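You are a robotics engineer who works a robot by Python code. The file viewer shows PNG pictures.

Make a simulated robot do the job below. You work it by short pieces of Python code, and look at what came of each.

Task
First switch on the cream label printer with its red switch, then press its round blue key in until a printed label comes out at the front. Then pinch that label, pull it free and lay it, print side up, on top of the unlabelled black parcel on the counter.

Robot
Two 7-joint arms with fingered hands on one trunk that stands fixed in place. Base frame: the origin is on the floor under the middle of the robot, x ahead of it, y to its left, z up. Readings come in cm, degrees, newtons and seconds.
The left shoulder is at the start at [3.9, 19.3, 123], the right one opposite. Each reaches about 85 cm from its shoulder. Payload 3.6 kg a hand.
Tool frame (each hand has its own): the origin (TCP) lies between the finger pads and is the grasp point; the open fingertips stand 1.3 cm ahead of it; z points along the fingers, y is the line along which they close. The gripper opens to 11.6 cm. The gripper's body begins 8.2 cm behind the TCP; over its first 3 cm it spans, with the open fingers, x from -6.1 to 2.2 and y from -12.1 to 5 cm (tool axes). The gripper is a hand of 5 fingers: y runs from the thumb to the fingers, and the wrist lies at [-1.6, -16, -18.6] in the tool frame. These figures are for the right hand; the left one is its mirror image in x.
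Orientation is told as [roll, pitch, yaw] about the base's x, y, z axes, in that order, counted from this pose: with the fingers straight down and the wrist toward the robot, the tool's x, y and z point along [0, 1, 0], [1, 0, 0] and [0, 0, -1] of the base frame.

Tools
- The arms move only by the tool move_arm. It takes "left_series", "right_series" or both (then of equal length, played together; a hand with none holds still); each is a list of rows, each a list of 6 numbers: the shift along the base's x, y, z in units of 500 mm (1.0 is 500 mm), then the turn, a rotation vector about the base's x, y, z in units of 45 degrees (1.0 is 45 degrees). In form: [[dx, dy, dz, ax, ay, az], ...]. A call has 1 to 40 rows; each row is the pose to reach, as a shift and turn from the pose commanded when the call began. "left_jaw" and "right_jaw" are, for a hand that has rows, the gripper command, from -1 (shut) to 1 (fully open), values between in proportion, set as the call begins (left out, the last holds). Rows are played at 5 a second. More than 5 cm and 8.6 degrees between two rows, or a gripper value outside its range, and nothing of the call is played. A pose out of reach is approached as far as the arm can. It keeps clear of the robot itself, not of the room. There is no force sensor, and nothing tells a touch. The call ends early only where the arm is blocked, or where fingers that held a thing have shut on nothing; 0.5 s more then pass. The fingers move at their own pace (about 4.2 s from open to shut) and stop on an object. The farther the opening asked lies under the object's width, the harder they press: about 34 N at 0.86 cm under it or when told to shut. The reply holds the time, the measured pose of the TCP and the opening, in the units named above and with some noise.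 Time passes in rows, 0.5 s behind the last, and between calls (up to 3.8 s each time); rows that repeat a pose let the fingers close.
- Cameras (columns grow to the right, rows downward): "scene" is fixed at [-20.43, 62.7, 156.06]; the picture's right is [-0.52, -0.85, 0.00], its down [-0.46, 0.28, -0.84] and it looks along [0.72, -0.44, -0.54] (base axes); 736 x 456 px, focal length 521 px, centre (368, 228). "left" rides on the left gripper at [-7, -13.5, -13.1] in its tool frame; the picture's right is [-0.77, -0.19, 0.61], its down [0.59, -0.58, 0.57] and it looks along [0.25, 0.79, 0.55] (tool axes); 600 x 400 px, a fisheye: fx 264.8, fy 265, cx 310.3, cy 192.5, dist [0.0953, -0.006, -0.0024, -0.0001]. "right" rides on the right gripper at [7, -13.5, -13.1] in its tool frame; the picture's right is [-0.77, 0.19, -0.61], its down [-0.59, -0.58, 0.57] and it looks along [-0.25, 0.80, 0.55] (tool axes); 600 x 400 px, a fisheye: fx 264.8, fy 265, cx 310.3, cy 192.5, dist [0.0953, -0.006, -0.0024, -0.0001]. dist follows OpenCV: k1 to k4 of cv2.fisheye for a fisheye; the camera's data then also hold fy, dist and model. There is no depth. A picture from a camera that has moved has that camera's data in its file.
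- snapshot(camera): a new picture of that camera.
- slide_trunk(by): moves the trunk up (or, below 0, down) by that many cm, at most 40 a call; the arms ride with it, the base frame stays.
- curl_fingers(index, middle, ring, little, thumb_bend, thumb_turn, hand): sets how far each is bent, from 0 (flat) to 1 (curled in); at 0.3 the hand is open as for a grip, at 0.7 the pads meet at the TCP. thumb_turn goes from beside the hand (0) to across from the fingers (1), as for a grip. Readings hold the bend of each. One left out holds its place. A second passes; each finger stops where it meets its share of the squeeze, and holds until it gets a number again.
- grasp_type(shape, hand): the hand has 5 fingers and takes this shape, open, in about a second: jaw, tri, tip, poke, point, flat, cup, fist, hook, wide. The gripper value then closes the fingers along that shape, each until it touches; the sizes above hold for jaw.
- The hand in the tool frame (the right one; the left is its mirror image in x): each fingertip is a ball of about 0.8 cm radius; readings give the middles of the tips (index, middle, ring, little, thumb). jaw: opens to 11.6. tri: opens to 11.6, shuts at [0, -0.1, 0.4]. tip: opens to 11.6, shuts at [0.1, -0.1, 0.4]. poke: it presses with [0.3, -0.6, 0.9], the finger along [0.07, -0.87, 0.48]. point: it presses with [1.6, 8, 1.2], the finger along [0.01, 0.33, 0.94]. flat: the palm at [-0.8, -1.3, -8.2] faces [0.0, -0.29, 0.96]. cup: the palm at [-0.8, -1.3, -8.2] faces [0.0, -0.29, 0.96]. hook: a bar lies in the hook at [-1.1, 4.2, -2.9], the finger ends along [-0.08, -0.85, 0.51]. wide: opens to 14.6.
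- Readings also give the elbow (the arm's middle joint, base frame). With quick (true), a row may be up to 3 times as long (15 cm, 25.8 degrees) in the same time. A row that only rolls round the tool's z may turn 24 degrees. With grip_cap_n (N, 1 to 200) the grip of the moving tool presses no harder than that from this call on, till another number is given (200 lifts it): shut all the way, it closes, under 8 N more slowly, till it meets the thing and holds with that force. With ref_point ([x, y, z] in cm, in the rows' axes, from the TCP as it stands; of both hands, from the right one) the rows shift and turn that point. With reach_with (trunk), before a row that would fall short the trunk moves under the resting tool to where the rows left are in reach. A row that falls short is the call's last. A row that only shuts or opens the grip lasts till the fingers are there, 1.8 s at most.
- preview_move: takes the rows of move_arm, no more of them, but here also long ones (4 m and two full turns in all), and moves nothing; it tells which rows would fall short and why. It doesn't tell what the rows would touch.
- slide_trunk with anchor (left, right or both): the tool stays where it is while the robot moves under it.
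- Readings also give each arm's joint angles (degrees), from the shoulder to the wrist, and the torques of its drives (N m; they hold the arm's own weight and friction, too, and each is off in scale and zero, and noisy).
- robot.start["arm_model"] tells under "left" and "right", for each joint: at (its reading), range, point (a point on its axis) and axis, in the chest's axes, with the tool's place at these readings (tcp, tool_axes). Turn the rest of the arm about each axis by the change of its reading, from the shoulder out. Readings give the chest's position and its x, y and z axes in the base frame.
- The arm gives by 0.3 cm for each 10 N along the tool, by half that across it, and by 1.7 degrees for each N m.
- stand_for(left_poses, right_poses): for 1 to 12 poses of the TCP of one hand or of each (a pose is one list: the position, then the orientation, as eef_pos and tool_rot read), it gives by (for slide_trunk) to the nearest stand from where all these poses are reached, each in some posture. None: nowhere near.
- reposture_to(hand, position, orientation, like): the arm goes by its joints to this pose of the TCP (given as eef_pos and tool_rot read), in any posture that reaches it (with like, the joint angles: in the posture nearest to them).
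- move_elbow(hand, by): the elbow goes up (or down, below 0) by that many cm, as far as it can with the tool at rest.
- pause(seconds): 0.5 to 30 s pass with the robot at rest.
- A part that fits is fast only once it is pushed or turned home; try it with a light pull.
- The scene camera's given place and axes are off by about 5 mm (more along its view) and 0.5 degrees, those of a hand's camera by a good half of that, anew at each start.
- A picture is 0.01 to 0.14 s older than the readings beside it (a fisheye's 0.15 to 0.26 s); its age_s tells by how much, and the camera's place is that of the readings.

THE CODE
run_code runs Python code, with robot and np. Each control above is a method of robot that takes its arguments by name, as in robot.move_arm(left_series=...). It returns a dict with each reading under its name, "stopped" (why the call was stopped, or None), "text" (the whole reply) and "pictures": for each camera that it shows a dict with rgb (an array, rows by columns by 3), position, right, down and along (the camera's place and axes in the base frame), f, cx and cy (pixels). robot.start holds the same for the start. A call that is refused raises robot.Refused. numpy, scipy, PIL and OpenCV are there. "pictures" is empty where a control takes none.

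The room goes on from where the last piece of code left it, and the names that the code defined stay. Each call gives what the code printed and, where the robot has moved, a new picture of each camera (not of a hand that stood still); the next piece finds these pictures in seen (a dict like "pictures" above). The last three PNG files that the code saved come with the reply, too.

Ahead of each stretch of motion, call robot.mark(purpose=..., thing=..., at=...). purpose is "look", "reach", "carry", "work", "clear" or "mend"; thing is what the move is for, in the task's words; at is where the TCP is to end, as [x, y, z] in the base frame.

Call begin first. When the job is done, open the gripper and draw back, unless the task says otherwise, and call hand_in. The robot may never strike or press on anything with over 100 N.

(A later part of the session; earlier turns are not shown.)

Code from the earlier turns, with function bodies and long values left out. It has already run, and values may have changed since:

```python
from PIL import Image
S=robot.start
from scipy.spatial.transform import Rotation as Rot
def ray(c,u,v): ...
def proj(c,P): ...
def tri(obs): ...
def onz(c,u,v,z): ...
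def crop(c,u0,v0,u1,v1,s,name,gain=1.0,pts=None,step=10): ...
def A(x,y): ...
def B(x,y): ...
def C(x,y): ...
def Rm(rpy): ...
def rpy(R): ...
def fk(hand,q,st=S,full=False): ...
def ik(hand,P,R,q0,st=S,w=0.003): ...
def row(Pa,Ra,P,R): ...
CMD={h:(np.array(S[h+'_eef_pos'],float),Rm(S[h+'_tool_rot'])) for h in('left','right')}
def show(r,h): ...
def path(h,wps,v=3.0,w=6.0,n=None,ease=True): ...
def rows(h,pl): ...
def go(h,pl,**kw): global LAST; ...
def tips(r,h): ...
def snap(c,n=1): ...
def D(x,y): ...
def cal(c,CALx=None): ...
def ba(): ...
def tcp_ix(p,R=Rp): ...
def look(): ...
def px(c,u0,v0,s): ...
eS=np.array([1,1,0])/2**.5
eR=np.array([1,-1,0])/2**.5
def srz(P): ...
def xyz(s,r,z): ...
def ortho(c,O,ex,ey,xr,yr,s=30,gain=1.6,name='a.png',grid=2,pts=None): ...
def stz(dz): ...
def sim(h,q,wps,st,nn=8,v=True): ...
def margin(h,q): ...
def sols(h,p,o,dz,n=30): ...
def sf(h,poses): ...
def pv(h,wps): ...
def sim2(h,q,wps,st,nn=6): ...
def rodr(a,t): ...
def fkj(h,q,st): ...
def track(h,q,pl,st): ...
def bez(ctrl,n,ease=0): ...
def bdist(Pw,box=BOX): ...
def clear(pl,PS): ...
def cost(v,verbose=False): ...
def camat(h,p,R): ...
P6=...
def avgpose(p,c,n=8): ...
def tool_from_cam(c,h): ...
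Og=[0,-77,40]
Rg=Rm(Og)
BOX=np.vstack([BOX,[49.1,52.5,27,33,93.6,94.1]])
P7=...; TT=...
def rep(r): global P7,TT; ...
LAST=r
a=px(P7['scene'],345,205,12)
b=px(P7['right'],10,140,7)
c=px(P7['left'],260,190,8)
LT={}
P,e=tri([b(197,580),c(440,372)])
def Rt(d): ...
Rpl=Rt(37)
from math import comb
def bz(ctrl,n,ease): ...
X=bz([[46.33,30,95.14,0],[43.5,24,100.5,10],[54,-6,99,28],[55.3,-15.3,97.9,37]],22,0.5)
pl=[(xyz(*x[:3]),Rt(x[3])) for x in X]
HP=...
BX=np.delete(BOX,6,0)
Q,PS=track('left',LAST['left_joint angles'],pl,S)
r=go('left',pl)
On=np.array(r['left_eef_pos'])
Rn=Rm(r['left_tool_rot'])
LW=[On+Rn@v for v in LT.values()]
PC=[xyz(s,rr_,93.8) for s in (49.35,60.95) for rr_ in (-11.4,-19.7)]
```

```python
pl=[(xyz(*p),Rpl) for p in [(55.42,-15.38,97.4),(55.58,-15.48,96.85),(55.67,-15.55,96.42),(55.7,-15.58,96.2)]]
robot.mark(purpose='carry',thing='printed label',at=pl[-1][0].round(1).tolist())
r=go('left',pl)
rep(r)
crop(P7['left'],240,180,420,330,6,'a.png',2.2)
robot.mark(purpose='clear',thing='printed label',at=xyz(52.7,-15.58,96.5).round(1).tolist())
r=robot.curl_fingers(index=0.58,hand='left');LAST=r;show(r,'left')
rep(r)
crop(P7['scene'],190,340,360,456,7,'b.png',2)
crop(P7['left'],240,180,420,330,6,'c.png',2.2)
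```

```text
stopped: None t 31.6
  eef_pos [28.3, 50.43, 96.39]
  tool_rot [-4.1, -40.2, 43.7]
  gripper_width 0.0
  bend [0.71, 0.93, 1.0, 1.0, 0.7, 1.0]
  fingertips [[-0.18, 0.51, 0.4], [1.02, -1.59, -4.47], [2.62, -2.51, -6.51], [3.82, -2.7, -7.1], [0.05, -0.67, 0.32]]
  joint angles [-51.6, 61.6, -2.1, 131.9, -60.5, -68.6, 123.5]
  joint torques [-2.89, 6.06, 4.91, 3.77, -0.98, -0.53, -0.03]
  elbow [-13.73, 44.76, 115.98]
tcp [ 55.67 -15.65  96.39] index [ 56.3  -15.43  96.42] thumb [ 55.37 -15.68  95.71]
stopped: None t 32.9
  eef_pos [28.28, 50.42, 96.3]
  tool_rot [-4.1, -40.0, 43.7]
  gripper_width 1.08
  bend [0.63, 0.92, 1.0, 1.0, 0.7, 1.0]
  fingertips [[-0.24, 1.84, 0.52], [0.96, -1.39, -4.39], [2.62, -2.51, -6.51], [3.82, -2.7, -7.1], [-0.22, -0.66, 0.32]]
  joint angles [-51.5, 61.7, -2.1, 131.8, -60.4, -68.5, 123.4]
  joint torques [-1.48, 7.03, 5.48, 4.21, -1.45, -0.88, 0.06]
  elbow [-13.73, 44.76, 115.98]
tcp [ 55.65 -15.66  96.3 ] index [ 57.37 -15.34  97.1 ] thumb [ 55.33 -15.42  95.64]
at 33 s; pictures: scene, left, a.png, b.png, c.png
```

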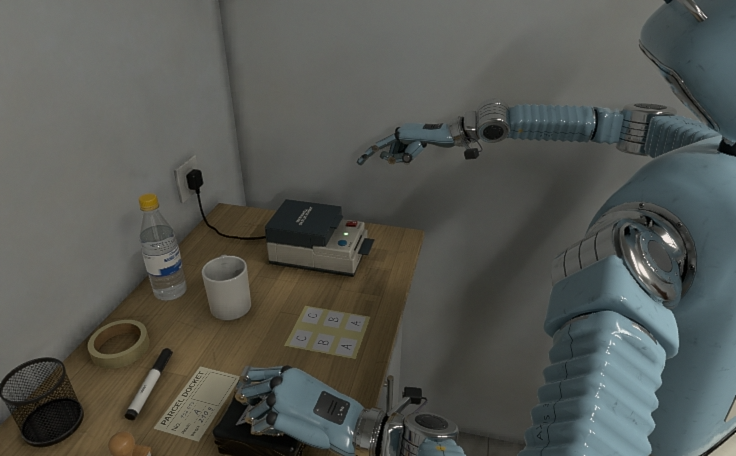

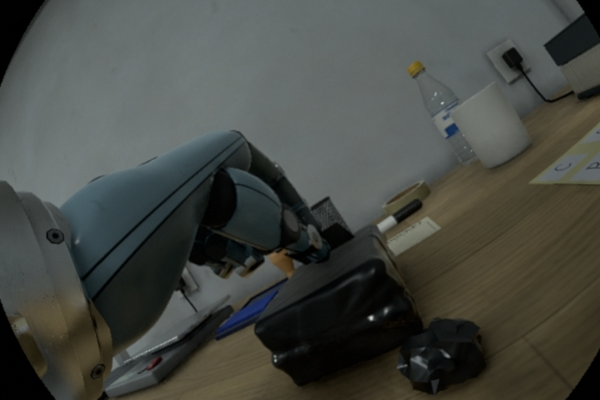

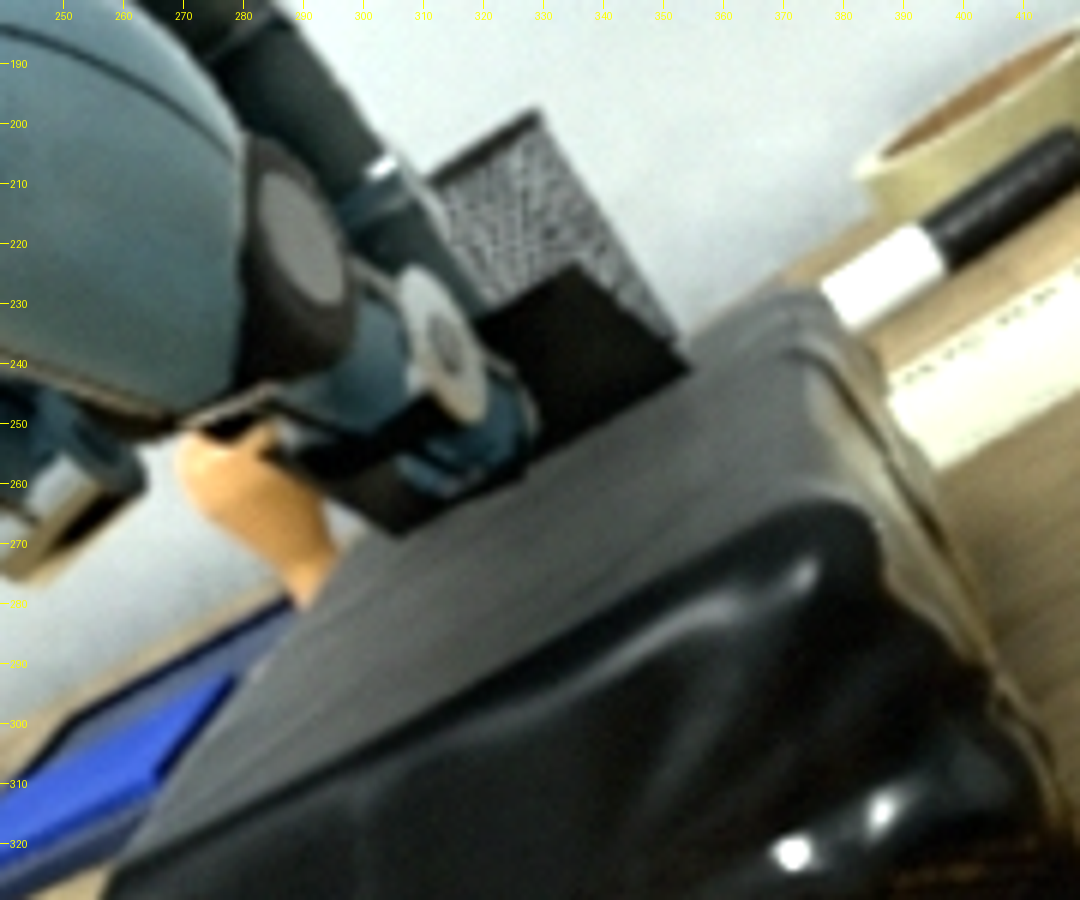

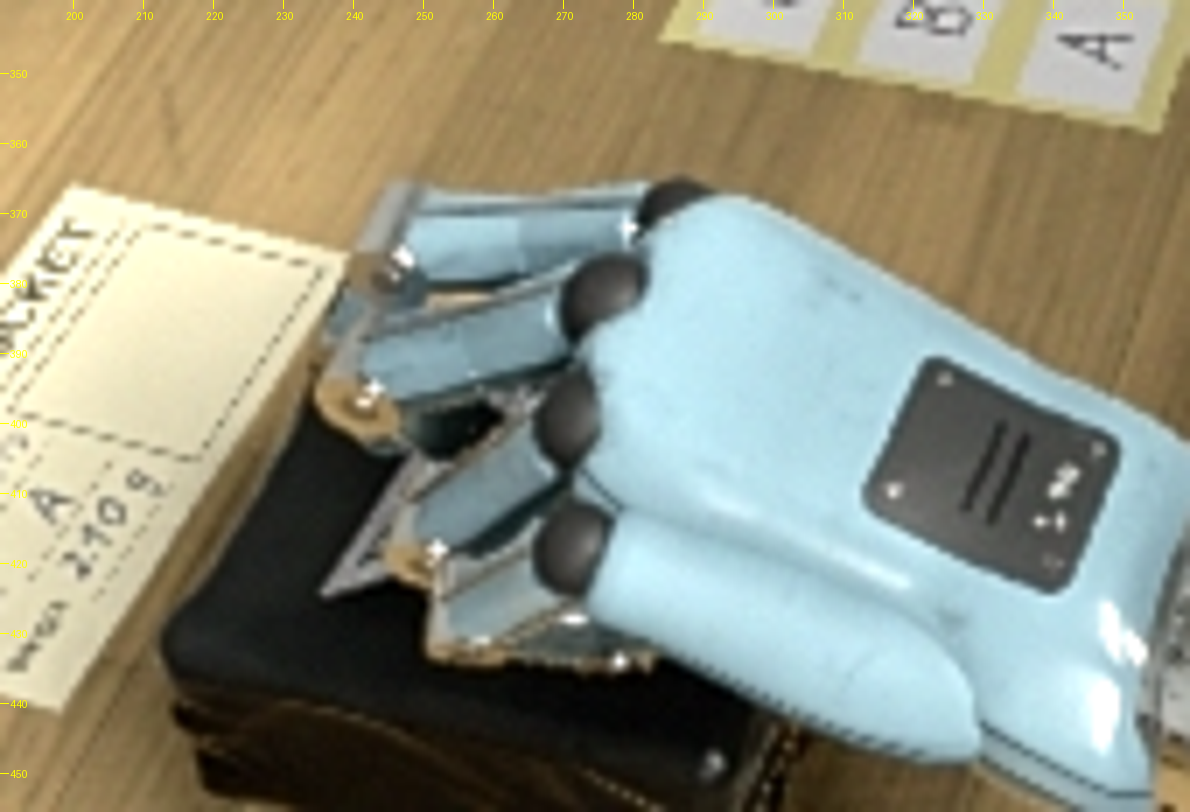

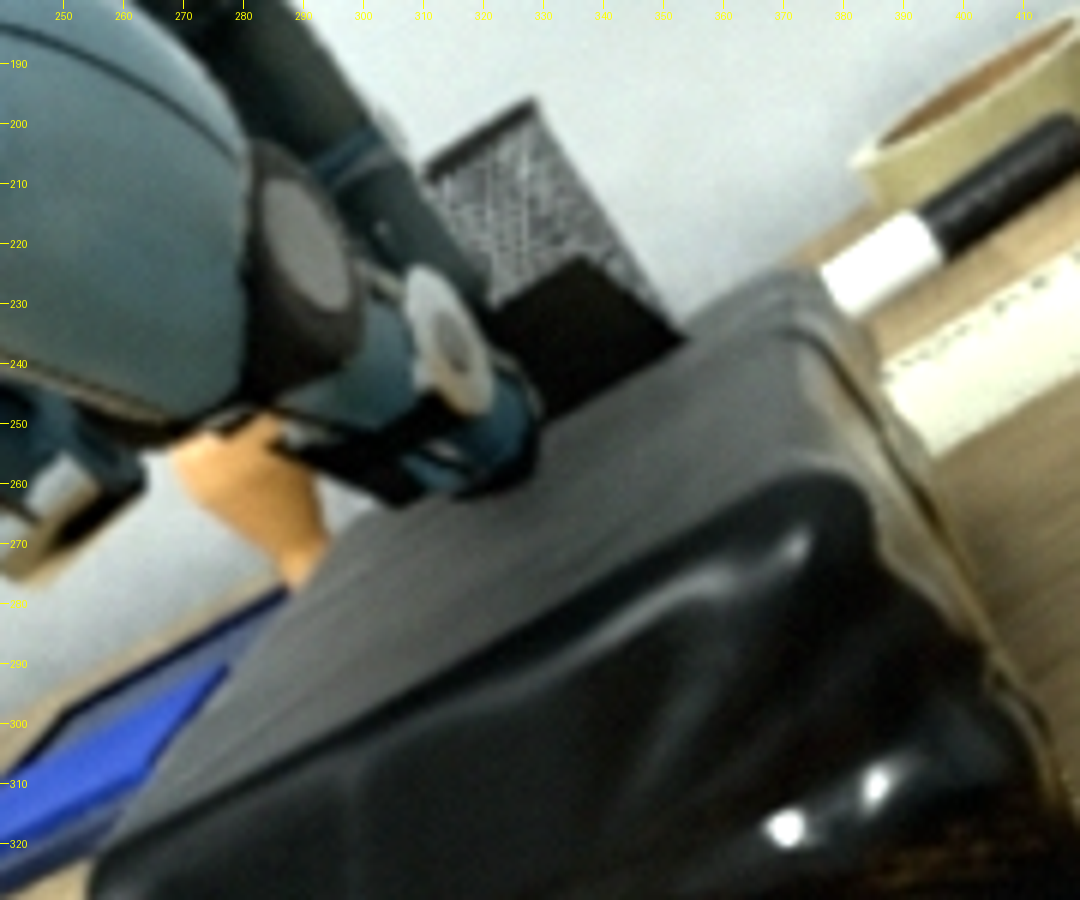

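```python
pl=[(xyz(55.7-d,-15.58,96.2+h),Rpl) for d,h in [(.15,.1),(.45,.2),(.9,.27),(1.5,.32),(2.2,.38),(2.9,.45)]]
robot.mark(purpose='clear',thing='printed label',at=pl[-1][0].round(1).tolist())
r=go('left',pl)
rep(r)
crop(P7['scene'],190,340,360,456,7,'b.png',2)
crop(P7['left'],240,180,420,330,6,'c.png',2.0)
```

```text
stopped: None t 34.5
  eef_pos [26.21, 48.39, 96.53]
  tool_rot [-4.1, -40.0, 43.7]
  gripper_width 1.96
  bend [0.57, 0.92, 1.0, 1.0, 0.69, 1.0]
  fingertips [[-0.76, 2.61, 0.44], [1.06, -1.53, -4.4], [2.62, -2.51, -6.51], [3.82, -2.7, -7.1], [-0.04, -0.84, 0.24]]
  joint angles [-54.9, 60.2, -3.9, 135.7, -64.2, -70.9, 122.9]
  joint torques [-2.14, 5.92, 4.53, 4.24, -1.58, -0.91, 0.1]
  elbow [-15.24, 43.82, 116.25]
tcp [ 52.75 -15.68  96.53] index [ 54.98 -14.84  97.91] thumb [ 52.26 -15.64  95.81]
at 34 s; pictures: scene, left, b.png, c.png
```

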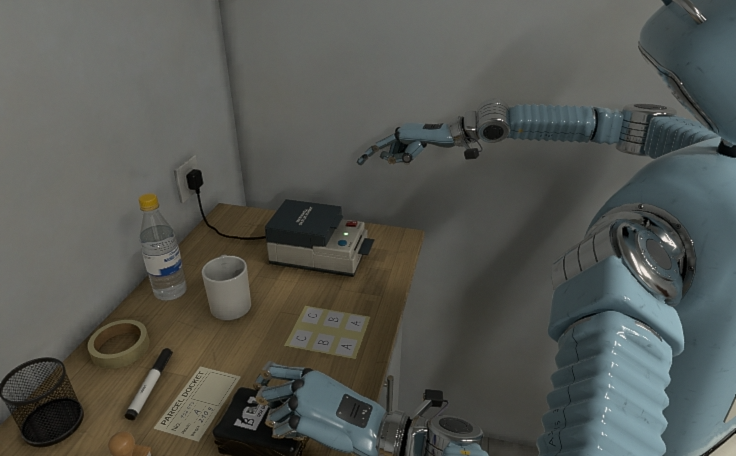

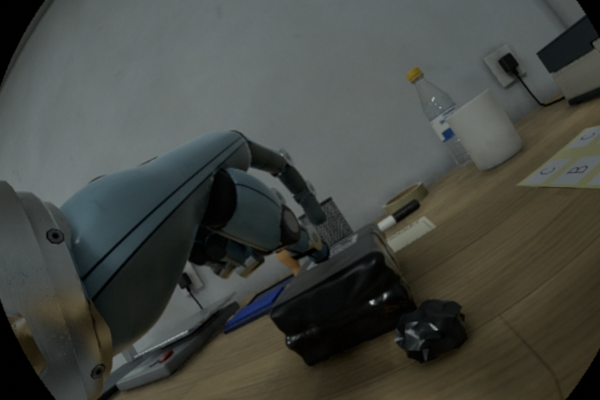

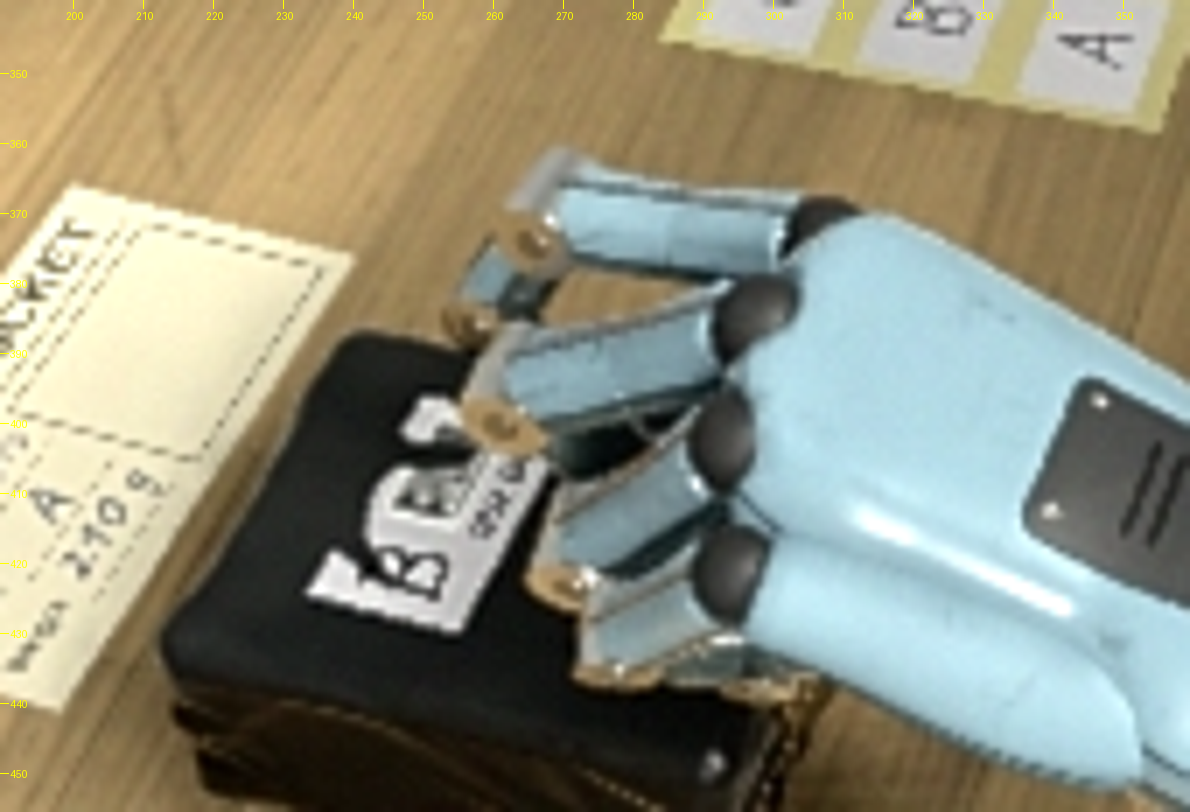

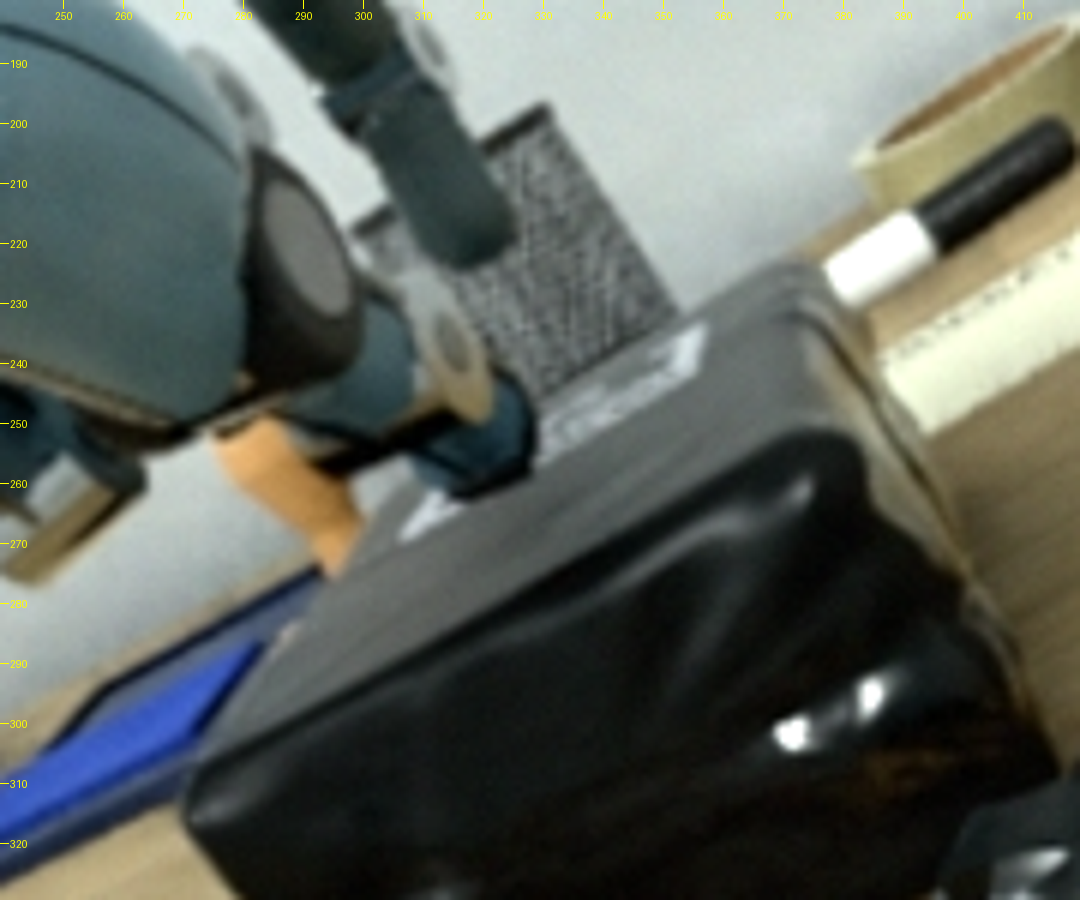

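```python
t=np.arange(1,13)/12;t=0.45*t+0.55*(3*t**2-2*t**3)
ctrl=np.array([[52.8,-15.58,96.65,37],[52,-16,104,20],[44,-21,108.5,0]])
X=((1-t)**2)[:,None]*ctrl[0]+(2*t*(1-t))[:,None]*ctrl[1]+(t**2)[:,None]*ctrl[2]
pl=[(xyz(*x[:3]),Rt(x[3])) for x in X]
Q,PS=track('left',LAST['left_joint angles'],pl,S)
for (p,R),q,ps in zip(pl,Q,PS): print(srz(p).round(1),(bdist(p+HP[3:,:3]@R.T,BX)-HP[3:,3]).min().round(1),q.round(),srz(ps[3]).round())
rr=pv('left',pl)
if 'every row is in reach' in rr['text']:
    robot.mark(purpose='clear',thing='printed label',at=pl[-1][0].round(1).tolist())
    r=go('left',pl,left_jaw=1)
    rep(r)
    crop(P7['scene'],190,340,360,456,7,'b.png',1.8)
    crop(P7['right'],30,110,200,260,6,'c.png',1.4)
    d=np.abs(P7['scene']['rgb'].astype(float)/P7['scene']['rgb'][:150,:150].mean()-P6['scene']['rgb']/P6['scene']['rgb'][:150,:150].mean())*300
    Image.fromarray(np.clip(d,0,255).astype(np.uint8)).save('a.png')
```

```text
[ 52.7 -15.6  97.4] 2.9 [-55.  60.  -4. 136. -66. -72. 123.] [ 20. -42. 116.]
[ 52.5 -15.7  98.3] 3.6 [-55.  59.  -4. 136. -69. -72. 123.] [ 20. -42. 116.]
[ 52.2 -15.9  99.4] 4.6 [-56.  59.  -4. 136. -72. -74. 124.] [ 19. -42. 116.]
[ 51.7 -16.2 100.7] 5.6 [-57.  58.  -4. 136. -76. -75. 125.] [ 18. -42. 116.]
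[ 51.  -16.6 102. ] 6.7 [-58.  57.  -4. 136. -81. -77. 127.] [ 18. -42. 116.]
[ 50.2 -17.1 103.3] 7.8 [-59.  56.  -5. 135. -86. -79. 129.] [ 17. -42. 117.]
[ 49.2 -17.8 104.5] 9.0 [-60.  55.  -5. 135. -91. -81. 130.] [ 16. -42. 117.]
[ 48.1 -18.5 105.6] 10.1 [-62.  54.  -6. 134. -96. -84. 132.] [ 15. -42. 117.]
[ 46.9 -19.2 106.6] 11.2 [ -63.   53.   -6.  133. -101.  -86.  134.] [ 14. -42. 117.]
[ 45.8 -19.9 107.4] 12.2 [ -64.   52.   -6.  132. -105.  -89.  136.] [ 14. -42. 117.]
[ 44.8 -20.5 108.1] 13.0 [ -65.   51.   -7.  131. -108.  -91.  137.] [ 13. -42. 117.]
[ 44.  -21.  108.5] 13.5 [ -65.   50.   -7.  130. -110.  -93.  138.] [ 13. -42. 118.]
every row is in reach
left fingertips at the last pose, as now bent (base frame): [[17.5, 46.0, 110.9], [12.0, 43.8, 108.1], [9.2, 43.5, 107.6], [8.0, 44.0, 107.5], [16.3, 46.0, 107.7]]
stopped: None t 37.3
  eef_pos [16.08, 45.85, 108.55]
  tool_rot [-0.3, -76.8, 40.0]
  gripper_width 11.55
  bend [0.3, 0.92, 0.95, 0.96, 0.26, 0.98]
  fingertips [[0.01, 6.57, 0.49], [0.97, -2.07, -4.04], [2.52, -2.68, -5.21], [3.63, -2.97, -6.06], [-0.02, -6.6, 0.37]]
  joint angles [-65.9, 50.1, -6.5, 129.7, -110.1, -93.0, 139.1]
  joint torques [-5.51, 4.21, 3.69, 4.41, -0.9, -0.99, 0.01]
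  elbow [-21.12, 38.92, 117.97]
tcp [ 43.79 -21.05 108.55] index [ 45.76 -20.89 114.83] thumb [ 42.65 -21.13 102.04]
at 37 s; pictures: scene, left, b.png, c.png, a.png
```

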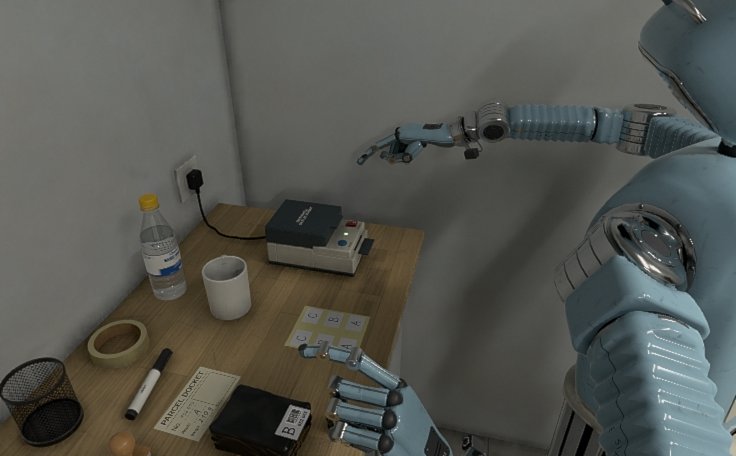

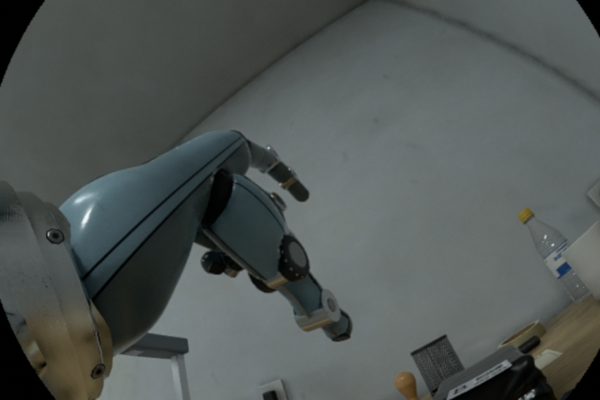

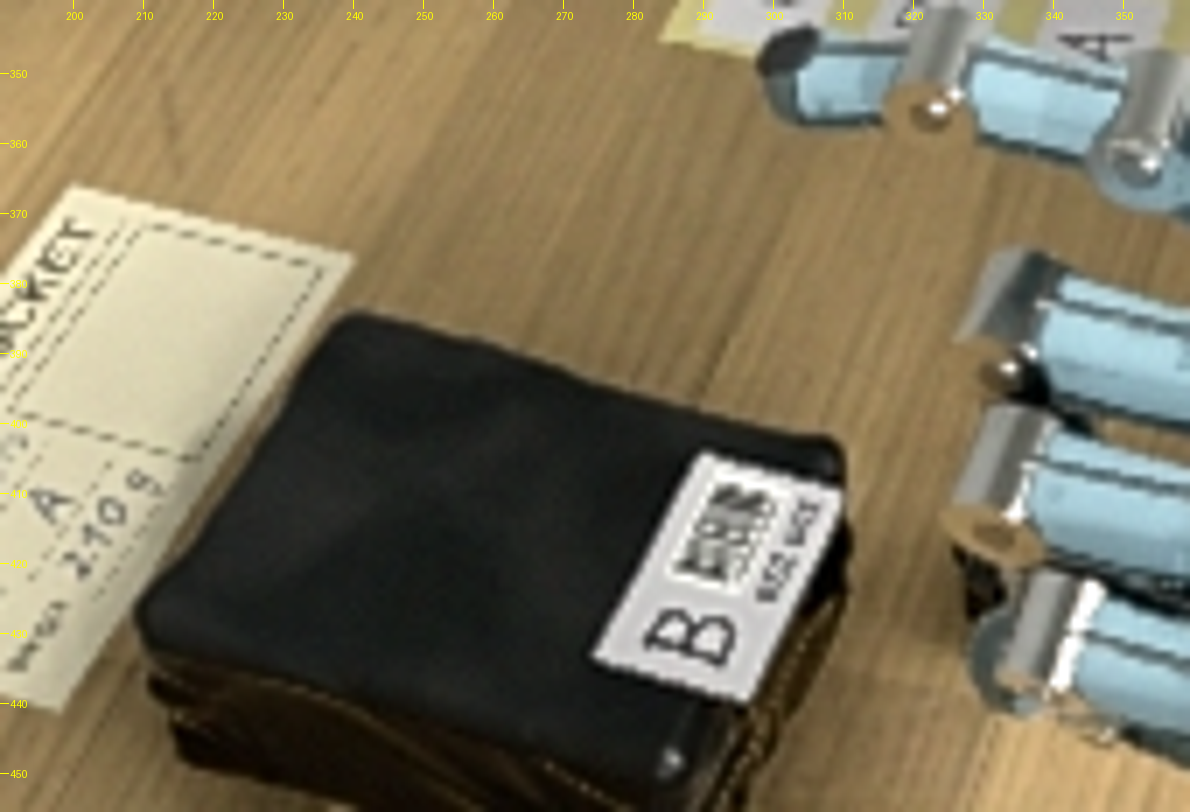

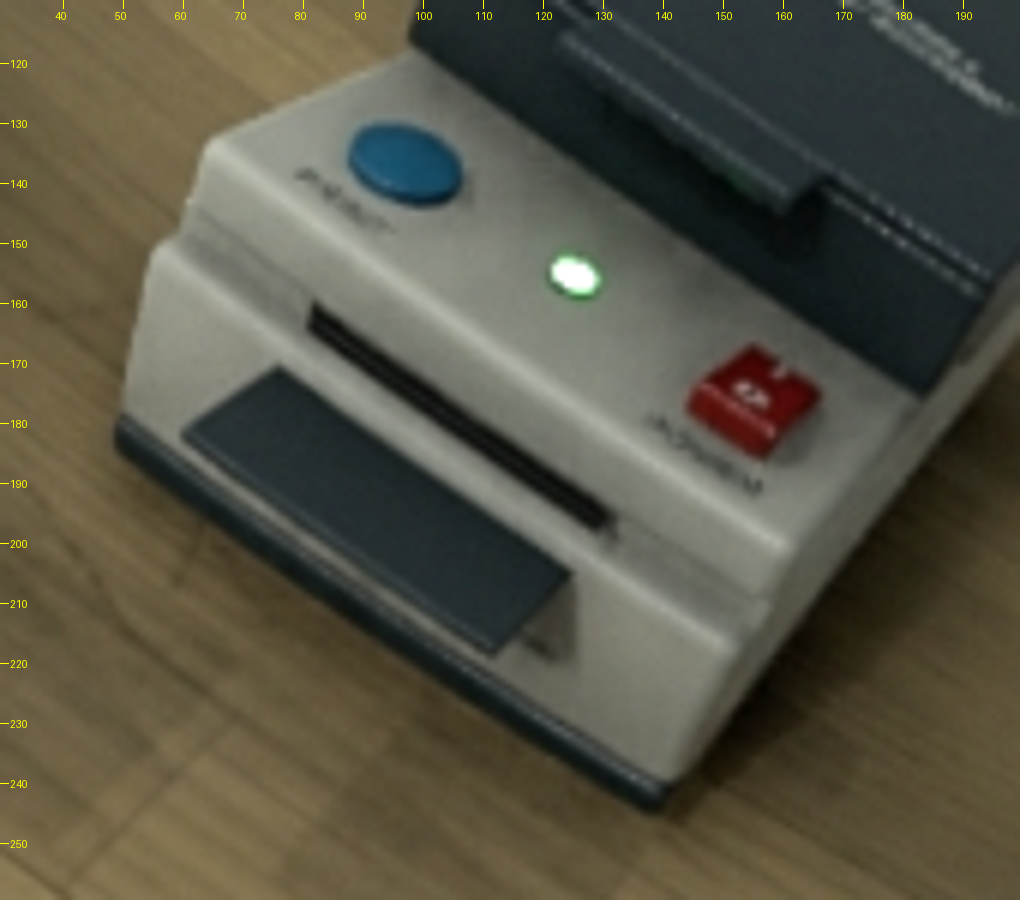

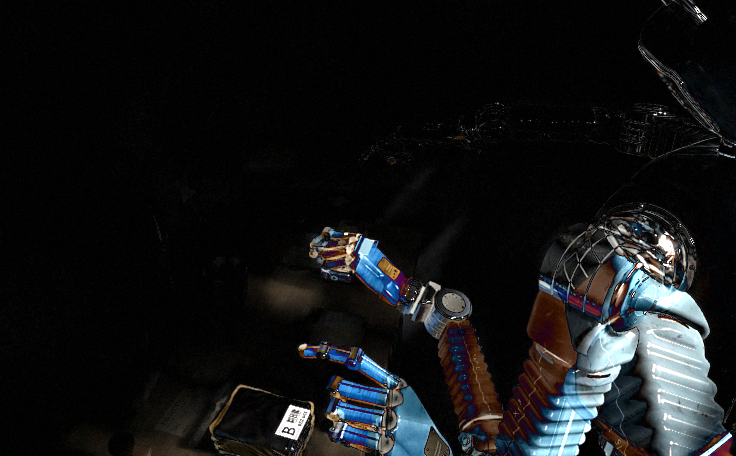

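```python
P8={}
for cn in('scene','left'):
    p=snap(cn,4);p['name']=cn;P8[cn]=cal(p);P8[cn]['raw']=p
crop(P8['scene'],200,370,330,456,9,'a.png',1.8)
crop(P8['left'],420,325,570,400,8,'c.png',2.0)
ortho(P8['scene'],xyz(0,0,94.3),eR,eS,(-23,-8),(46,64),s=50,name='b.png',grid=1)
```

```text
at 37 s; pictures: a.png, c.png, b.png
```

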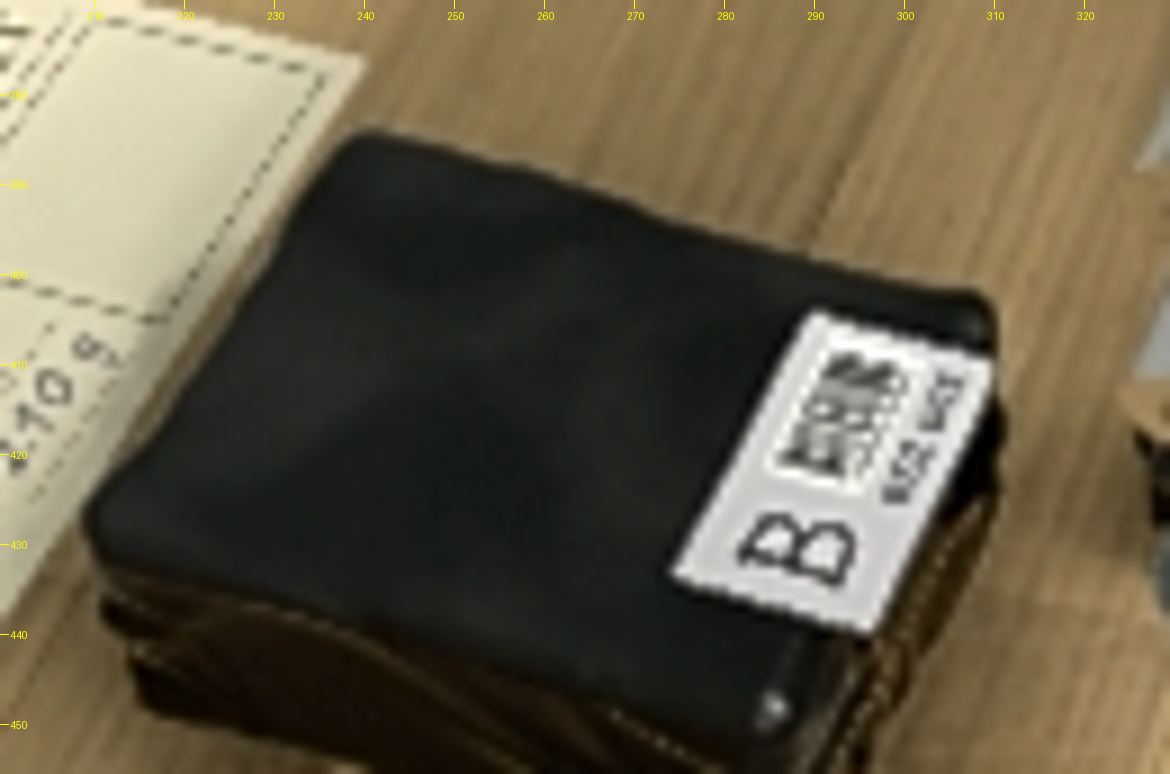

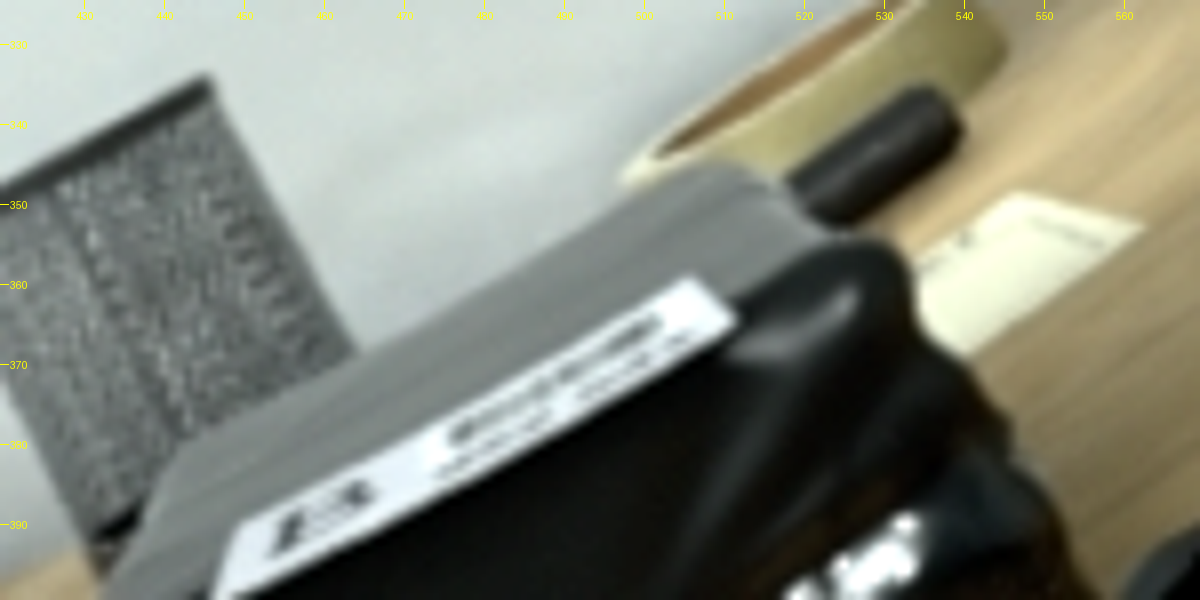

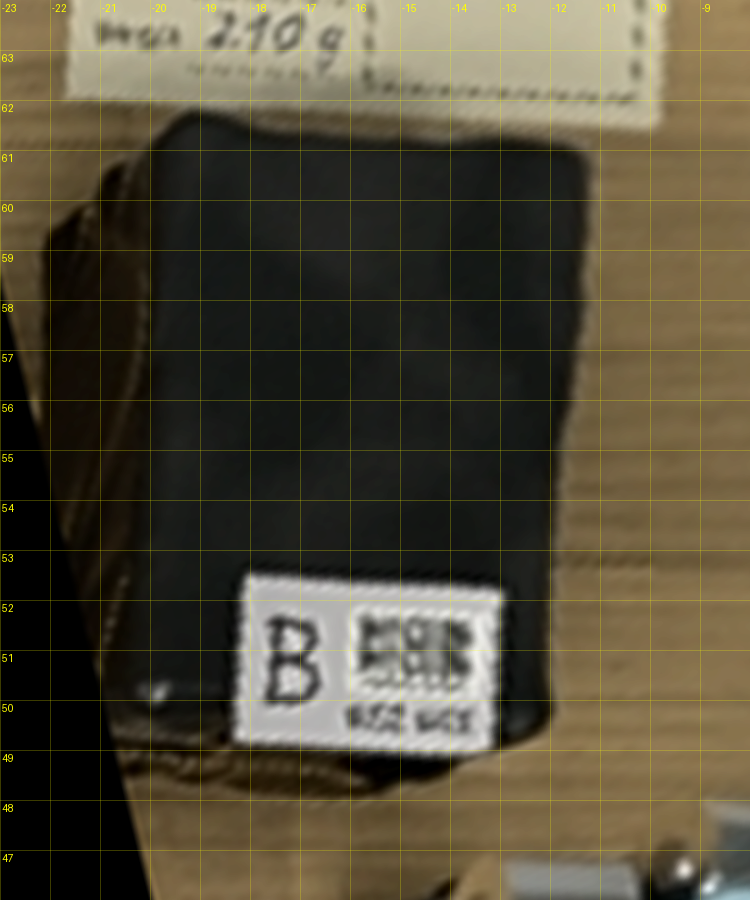

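```python
a=px(P8['scene'],200,370,9);c=px(P8['left'],420,325,8)
LC=[]
for k,o in {'BR':[a(812,308),c(690,274)],'FR':[a(996,358),c(741,320)],'BL':[a(668,575),c(240,523)]}.items():
    P,e=tri(o);LC.append(P);print(k,srz(P),e)
print(np.linalg.norm(LC[0]-LC[1]),np.linalg.norm(LC[0]-LC[2]),srz((LC[1]+LC[2])/2),srz(P8['left']['position']))
robot.mark(purpose='mend',thing='printed label',at=xyz(50.6,-15.7,95.5).round(1).tolist())
r=robot.grasp_type(shape='poke',hand='left');LAST=r;show(r,'left')
```

```text
BR [ 52.08 -13.22  94.67] [[-0.1, 0.3], [0.2, -0.4]]
FR [ 48.92 -13.34  94.55] [[-0.1, 0.3], [0.3, -0.6]]
BL [ 52.45 -18.31  94.62] [[-0.0, -0.0], [-0.0, 0.1]]
3.1585439683499748 5.1046743284954035 [ 50.69 -15.83  94.58] [ 27.23 -15.72  98.17]
stopped: None t 38.9
  eef_pos [16.1, 45.87, 108.54]
  tool_rot [-0.4, -76.9, 40.2]
  gripper_width 0.0
  bend [0.68, 0.89, 0.91, 0.93, 0.35, 0.96]
  fingertips [[-0.1, 0.84, 0.86], [0.92, -1.88, -3.5], [2.66, -2.65, -4.28], [3.93, -2.87, -5.44], [-1.1, -0.35, -3.89]]
  joint angles [-65.9, 50.1, -6.5, 129.8, -110.0, -93.0, 139.0]
  joint torques [-5.89, 4.35, 3.19, 4.43, -0.99, -1.11, 0.04]
  elbow [-21.17, 38.79, 117.68]
at 39 s; pictures: scene, left
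```

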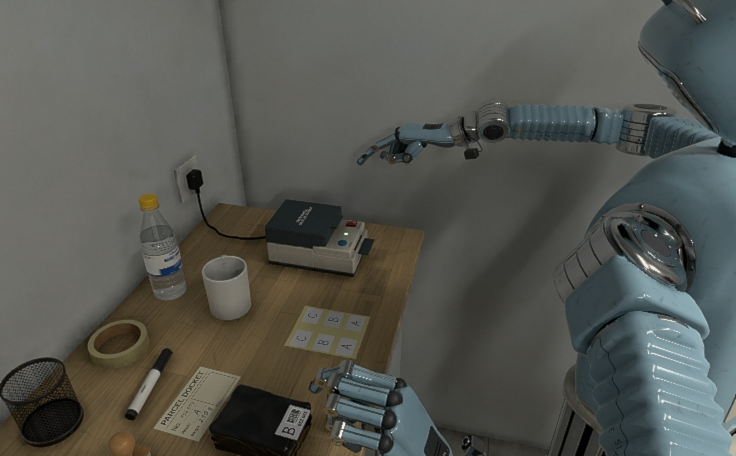

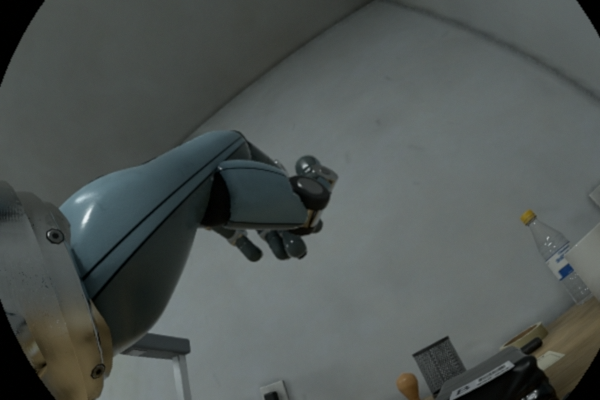

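```python
P9=look();On=np.array(LAST['left_eef_pos']);Rn=Rm(LAST['left_tool_rot'])
crop(P9['left'],190,120,360,280,6,'c.png',2.0,[On+Rn@v for v in ([-.25,.1,.5],[-1.1,-.35,-3.89],[-.1,.84,.86])])
for nm,uv in {'mcp':(308,203),'ip':(325,184)}.items():
    o,d=ray(P9['left'],*uv);print(nm,[(Rn.T@(o+d*L-On)).round(1).tolist() for L in (13,14,15,16,17,18)])
ip=np.array([-.25,.1,.5])
for o in ([0,-30,22],[0,-30,30],[0,-34,28],[0,-26,15]):
    R=Rm(o);wps=[(xyz(*p)-R@ip,R) for p in [(50.8,-15.8,97),(50.8,-15.8,95.3),(55.3,-16,95.3),(55,-16,100)]]
    print(o);sim2('left',np.array(LAST['left_joint angles']),wps,stz(0));pv('left',wps)
```

```text
mcp [[-3.2, -3.7, -5.8], [-2.9, -2.9, -5.3], [-2.6, -2.1, -4.7], [-2.4, -1.4, -4.1], [-2.1, -0.6, -3.6], [-1.8, 0.2, -3.0]]
ip [[-4.4, -3.3, -5.9], [-4.2, -2.5, -5.3], [-4.0, -1.7, -4.7], [-3.8, -0.9, -4.2], [-3.6, -0.1, -3.6], [-3.5, 0.7, -3.0]]
[0, -30, 22]
[ 50.6 -16.2  97.4] [ -0. -30.  22.] q [-63. 117. -29. 136. -61. -98. 163.] e 0.0 elb [ 40. -29. 133.] wr [ 30. -27. 106.]
[ 50.6 -16.2  95.7] [ -0. -30.  22.] q [-62. 110. -27. 133. -64. -91. 159.] e 0.0 elb [ 38. -32. 131.] wr [ 30. -27. 104.]
[ 55.1 -16.4  95.7] [ -0. -30.  22.] q [-59. 115. -25. 128. -58. -88. 166.] e 0.0 elb [ 39. -30. 132.] wr [ 34. -27. 104.]
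[ 54.8 -16.4 100.4] [ -0. -30.  22.] q [-25. 124. -62. 136. -60. -89. 170.] e 0.0 elb [ 39. -28. 137.] wr [ 34. -27. 108.]
every row is in reach
left fingertips at the last pose, as now bent (base frame): [[28.2, 50.7, 100.2], [23.6, 49.9, 102.5], [22.0, 51.1, 102.8], [20.9, 52.0, 103.7], [25.4, 48.4, 103.6]]
[0, -30, 30]
[ 50.5 -16.1  97.4] [  0. -30.  30.] q [-63. 113. -23. 140. -54. -98. 156.] e 0.0 elb [ 39. -31. 132.] wr [ 29. -24. 105.]
[ 50.5 -16.1  95.7] [  0. -30.  30.] q [-60. 104. -22. 138. -57. -91. 150.] e 0.0 elb [ 36. -34. 130.] wr [ 29. -24. 104.]
[ 55.  -16.3  95.7] [  0. -30.  30.] q [-59. 110. -20. 132. -50. -88. 158.] e 0.0 elb [ 38. -32. 131.] wr [ 33. -24. 104.]
[ 54.7 -16.3 100.4] [  0. -30.  30.] q [-47. 127. -40. 140. -46. -97. 170.] e 0.0 elb [ 41. -25. 136.] wr [ 33. -24. 108.]
every row is in reach
left fingertips at the last pose, as now bent (base frame): [[28.2, 50.8, 100.2], [23.7, 49.3, 102.5], [22.0, 50.3, 102.8], [20.7, 51.1, 103.7], [25.6, 48.2, 103.6]]
[0, -34, 28]
[ 50.5 -16.2  97.4] [ -0. -34.  28.] q [-64. 104. -21. 137. -61. -95. 152.] e 0.0 elb [ 36. -34. 130.] wr [ 28. -25. 104.]
[ 50.5 -16.2  95.7] [ -0. -34.  28.] q [-59.  97. -22. 135. -64. -89. 148.] e 0.0 elb [ 34. -36. 128.] wr [ 28. -25. 102.]
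[ 55.  -16.4  95.7] [ -0. -34.  28.] q [-58. 102. -19. 129. -58. -86. 154.] e 0.0 elb [ 36. -35. 129.] wr [ 33. -25. 102.]
[ 54.7 -16.4 100.4] [ -0. -34.  28.] q [ -58.  125.  -30.  137.  -49. -102.  169.] e 0.0 elb [ 41. -25. 134.] wr [ 33. -25. 107.]
every row is in reach
left fingertips at the last pose, as now bent (base frame): [[28.2, 50.7, 100.2], [23.5, 49.4, 102.2], [21.8, 50.4, 102.5], [20.5, 51.2, 103.3], [25.4, 48.1, 103.4]]
[0, -26, 15]
[ 50.7 -16.2  97.4] [ -0. -26.  15.] q [-55. 124. -41. 133. -66. -94. 170.] e 0.0 elb [ 41. -26. 135.] wr [ 32. -29. 107.]
[ 50.7 -16.2  95.7] [ -0. -26.  15.] q [-55. 118. -38. 131. -67. -90. 167.] e 0.0 elb [ 40. -29. 133.] wr [ 32. -29. 105.]
[ 55.2 -16.4  95.7] [ -0. -26.  15.] q [-18. 117. -68. 127. -68. -79. 170.] e 0.2 elb [ 38. -30. 134.] wr [ 36. -29. 105.]
[ 54.9 -16.4 100.4] [ -0. -26.  15.] q [  44.  130. -122.  132.  -78.  -62.  170.] e 0.2 elb [ 31. -34. 138.] wr [ 36. -29. 110.]
every row is in reach
left fingertips at the last pose, as now bent (base frame): [[28.3, 50.6, 100.1], [23.8, 50.4, 102.7], [22.4, 51.8, 103.2], [21.4, 52.9, 104.1], [25.4, 48.8, 103.8]]
at 39 s; pictures: scene, c.png
```

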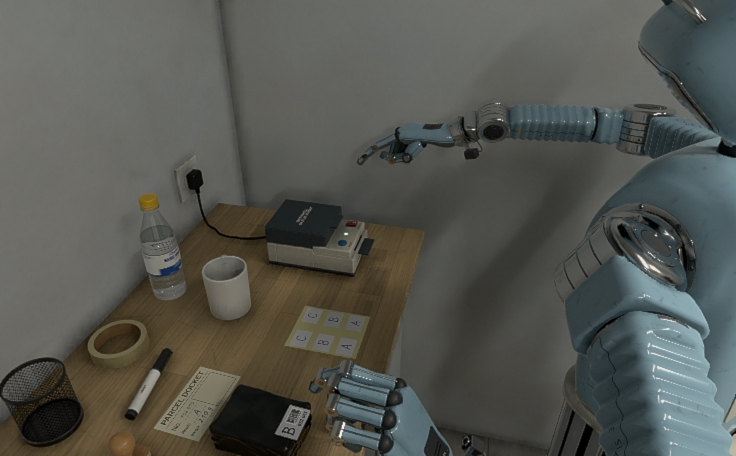

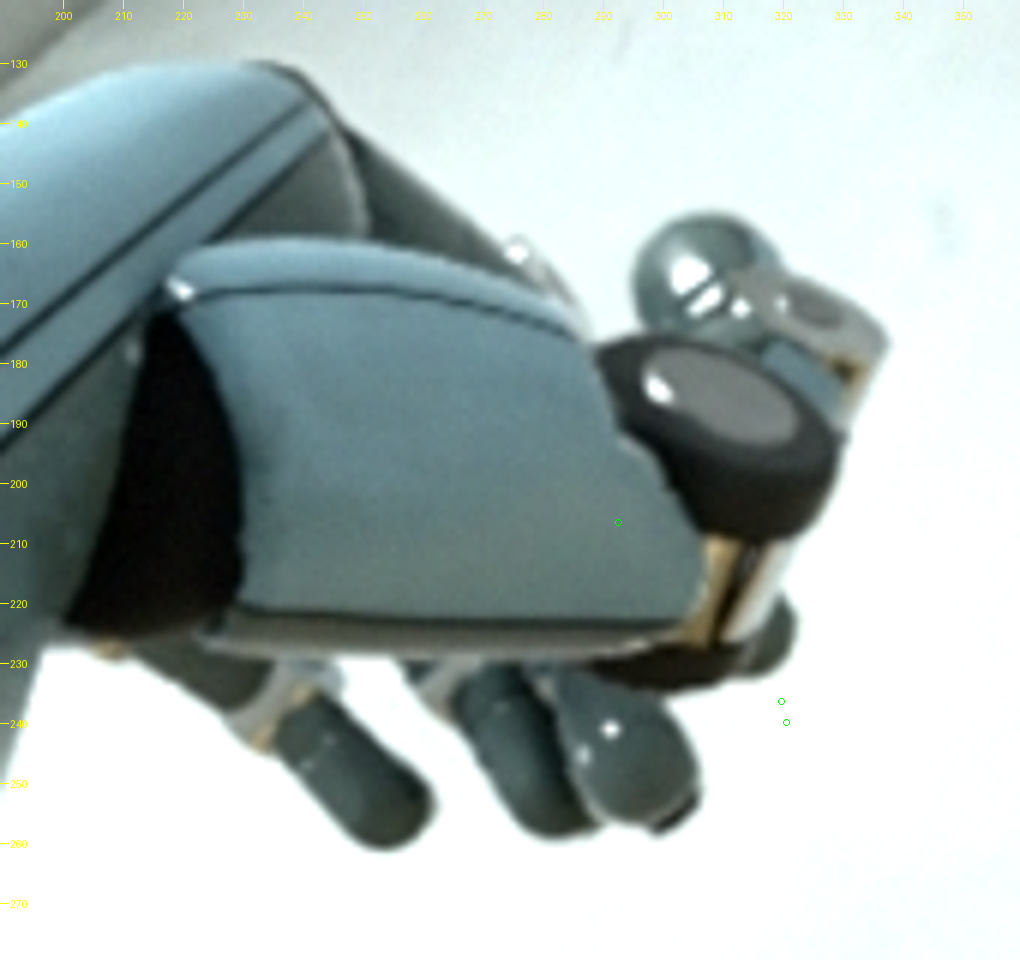

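```python
Om=[0,-41,36];Rmn=Rm(Om)
xa=np.r_[srz(CMD['left'][0]),rpy(CMD['left'][1])]
e1=srz(xyz(50.9,-15.85,96.3)-Rmn@ip)
pl=bez([xa,[50,-17,102,0,-52,37],[*e1,*Om]],10,ease=0.5)
Q,PS=track('left',LAST['left_joint angles'],pl,S);print(Q[[0,3,6,9]].round())
rr=pv('left',pl+[(xyz(*p)-Rmn@ip,Rmn) for p in [(50.9,-15.85,95.2),(55.3,-15.9,95.2)]])
if 'every row is in reach' in rr['text']:
    robot.mark(purpose='mend',thing='printed label',at=pl[-1][0].round(1).tolist())
    r=go('left',pl);rep(r);print([srz(t) for t in TT])
    crop(P7['scene'],190,340,360,456,7,'b.png',1.8,[TT[0]])
    crop(P7['left'],240,180,420,330,6,'c.png',2.0,[TT[0]]+LC+[TT[0]*[1,1,0]+[0,0,94.6]])
```

```text
[[ -65.   51.   -7.  130. -108.  -91.  138.]
 [ -65.   55.   -6.  134.  -95.  -81.  134.]
 [ -62.   60.   -4.  136.  -79.  -72.  129.]
 [ -61.   62.   -5.  135.  -73.  -69.  127.]]
every row is in reach
left fingertips at the last pose, as now bent (base frame): [[28.3, 50.9, 95.5], [23.8, 48.9, 96.9], [21.9, 49.6, 97.1], [20.4, 50.2, 97.8], [25.6, 47.7, 98.2]]
stopped: None t 41.4
  eef_pos [24.32, 47.18, 96.68]
  tool_rot [-0.2, -41.1, 35.9]
  gripper_width 0.0
  bend [0.72, 0.92, 0.94, 0.96, 0.35, 1.0]
  fingertips [[-0.29, 0.02, 0.46], [0.91, -2.11, -4.15], [2.6, -2.7, -5.19], [3.85, -2.88, -6.06], [-0.73, -0.86, -4.0]]
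  joint angles [-61.0, 62.3, -4.8, 135.0, -72.9, -69.8, 128.3]
  joint torques [-3.7, 5.27, 4.29, 4.61, -1.37, -1.14, -0.01]
  elbow [-16.37, 43.67, 119.06]
tcp [ 50.56 -16.16  96.68] index [ 50.82 -15.83  96.35] thumb [ 47.21 -15.98  99.13]
[array([ 50.82, -15.83,  96.35]), array([ 46.44, -17.76,  98.42]), array([ 45.6 , -19.61,  98.81]), array([ 45.1 , -20.96,  99.34]), array([ 47.21, -15.98,  99.13])]
at 41 s; pictures: scene, left, b.png, c.png
```

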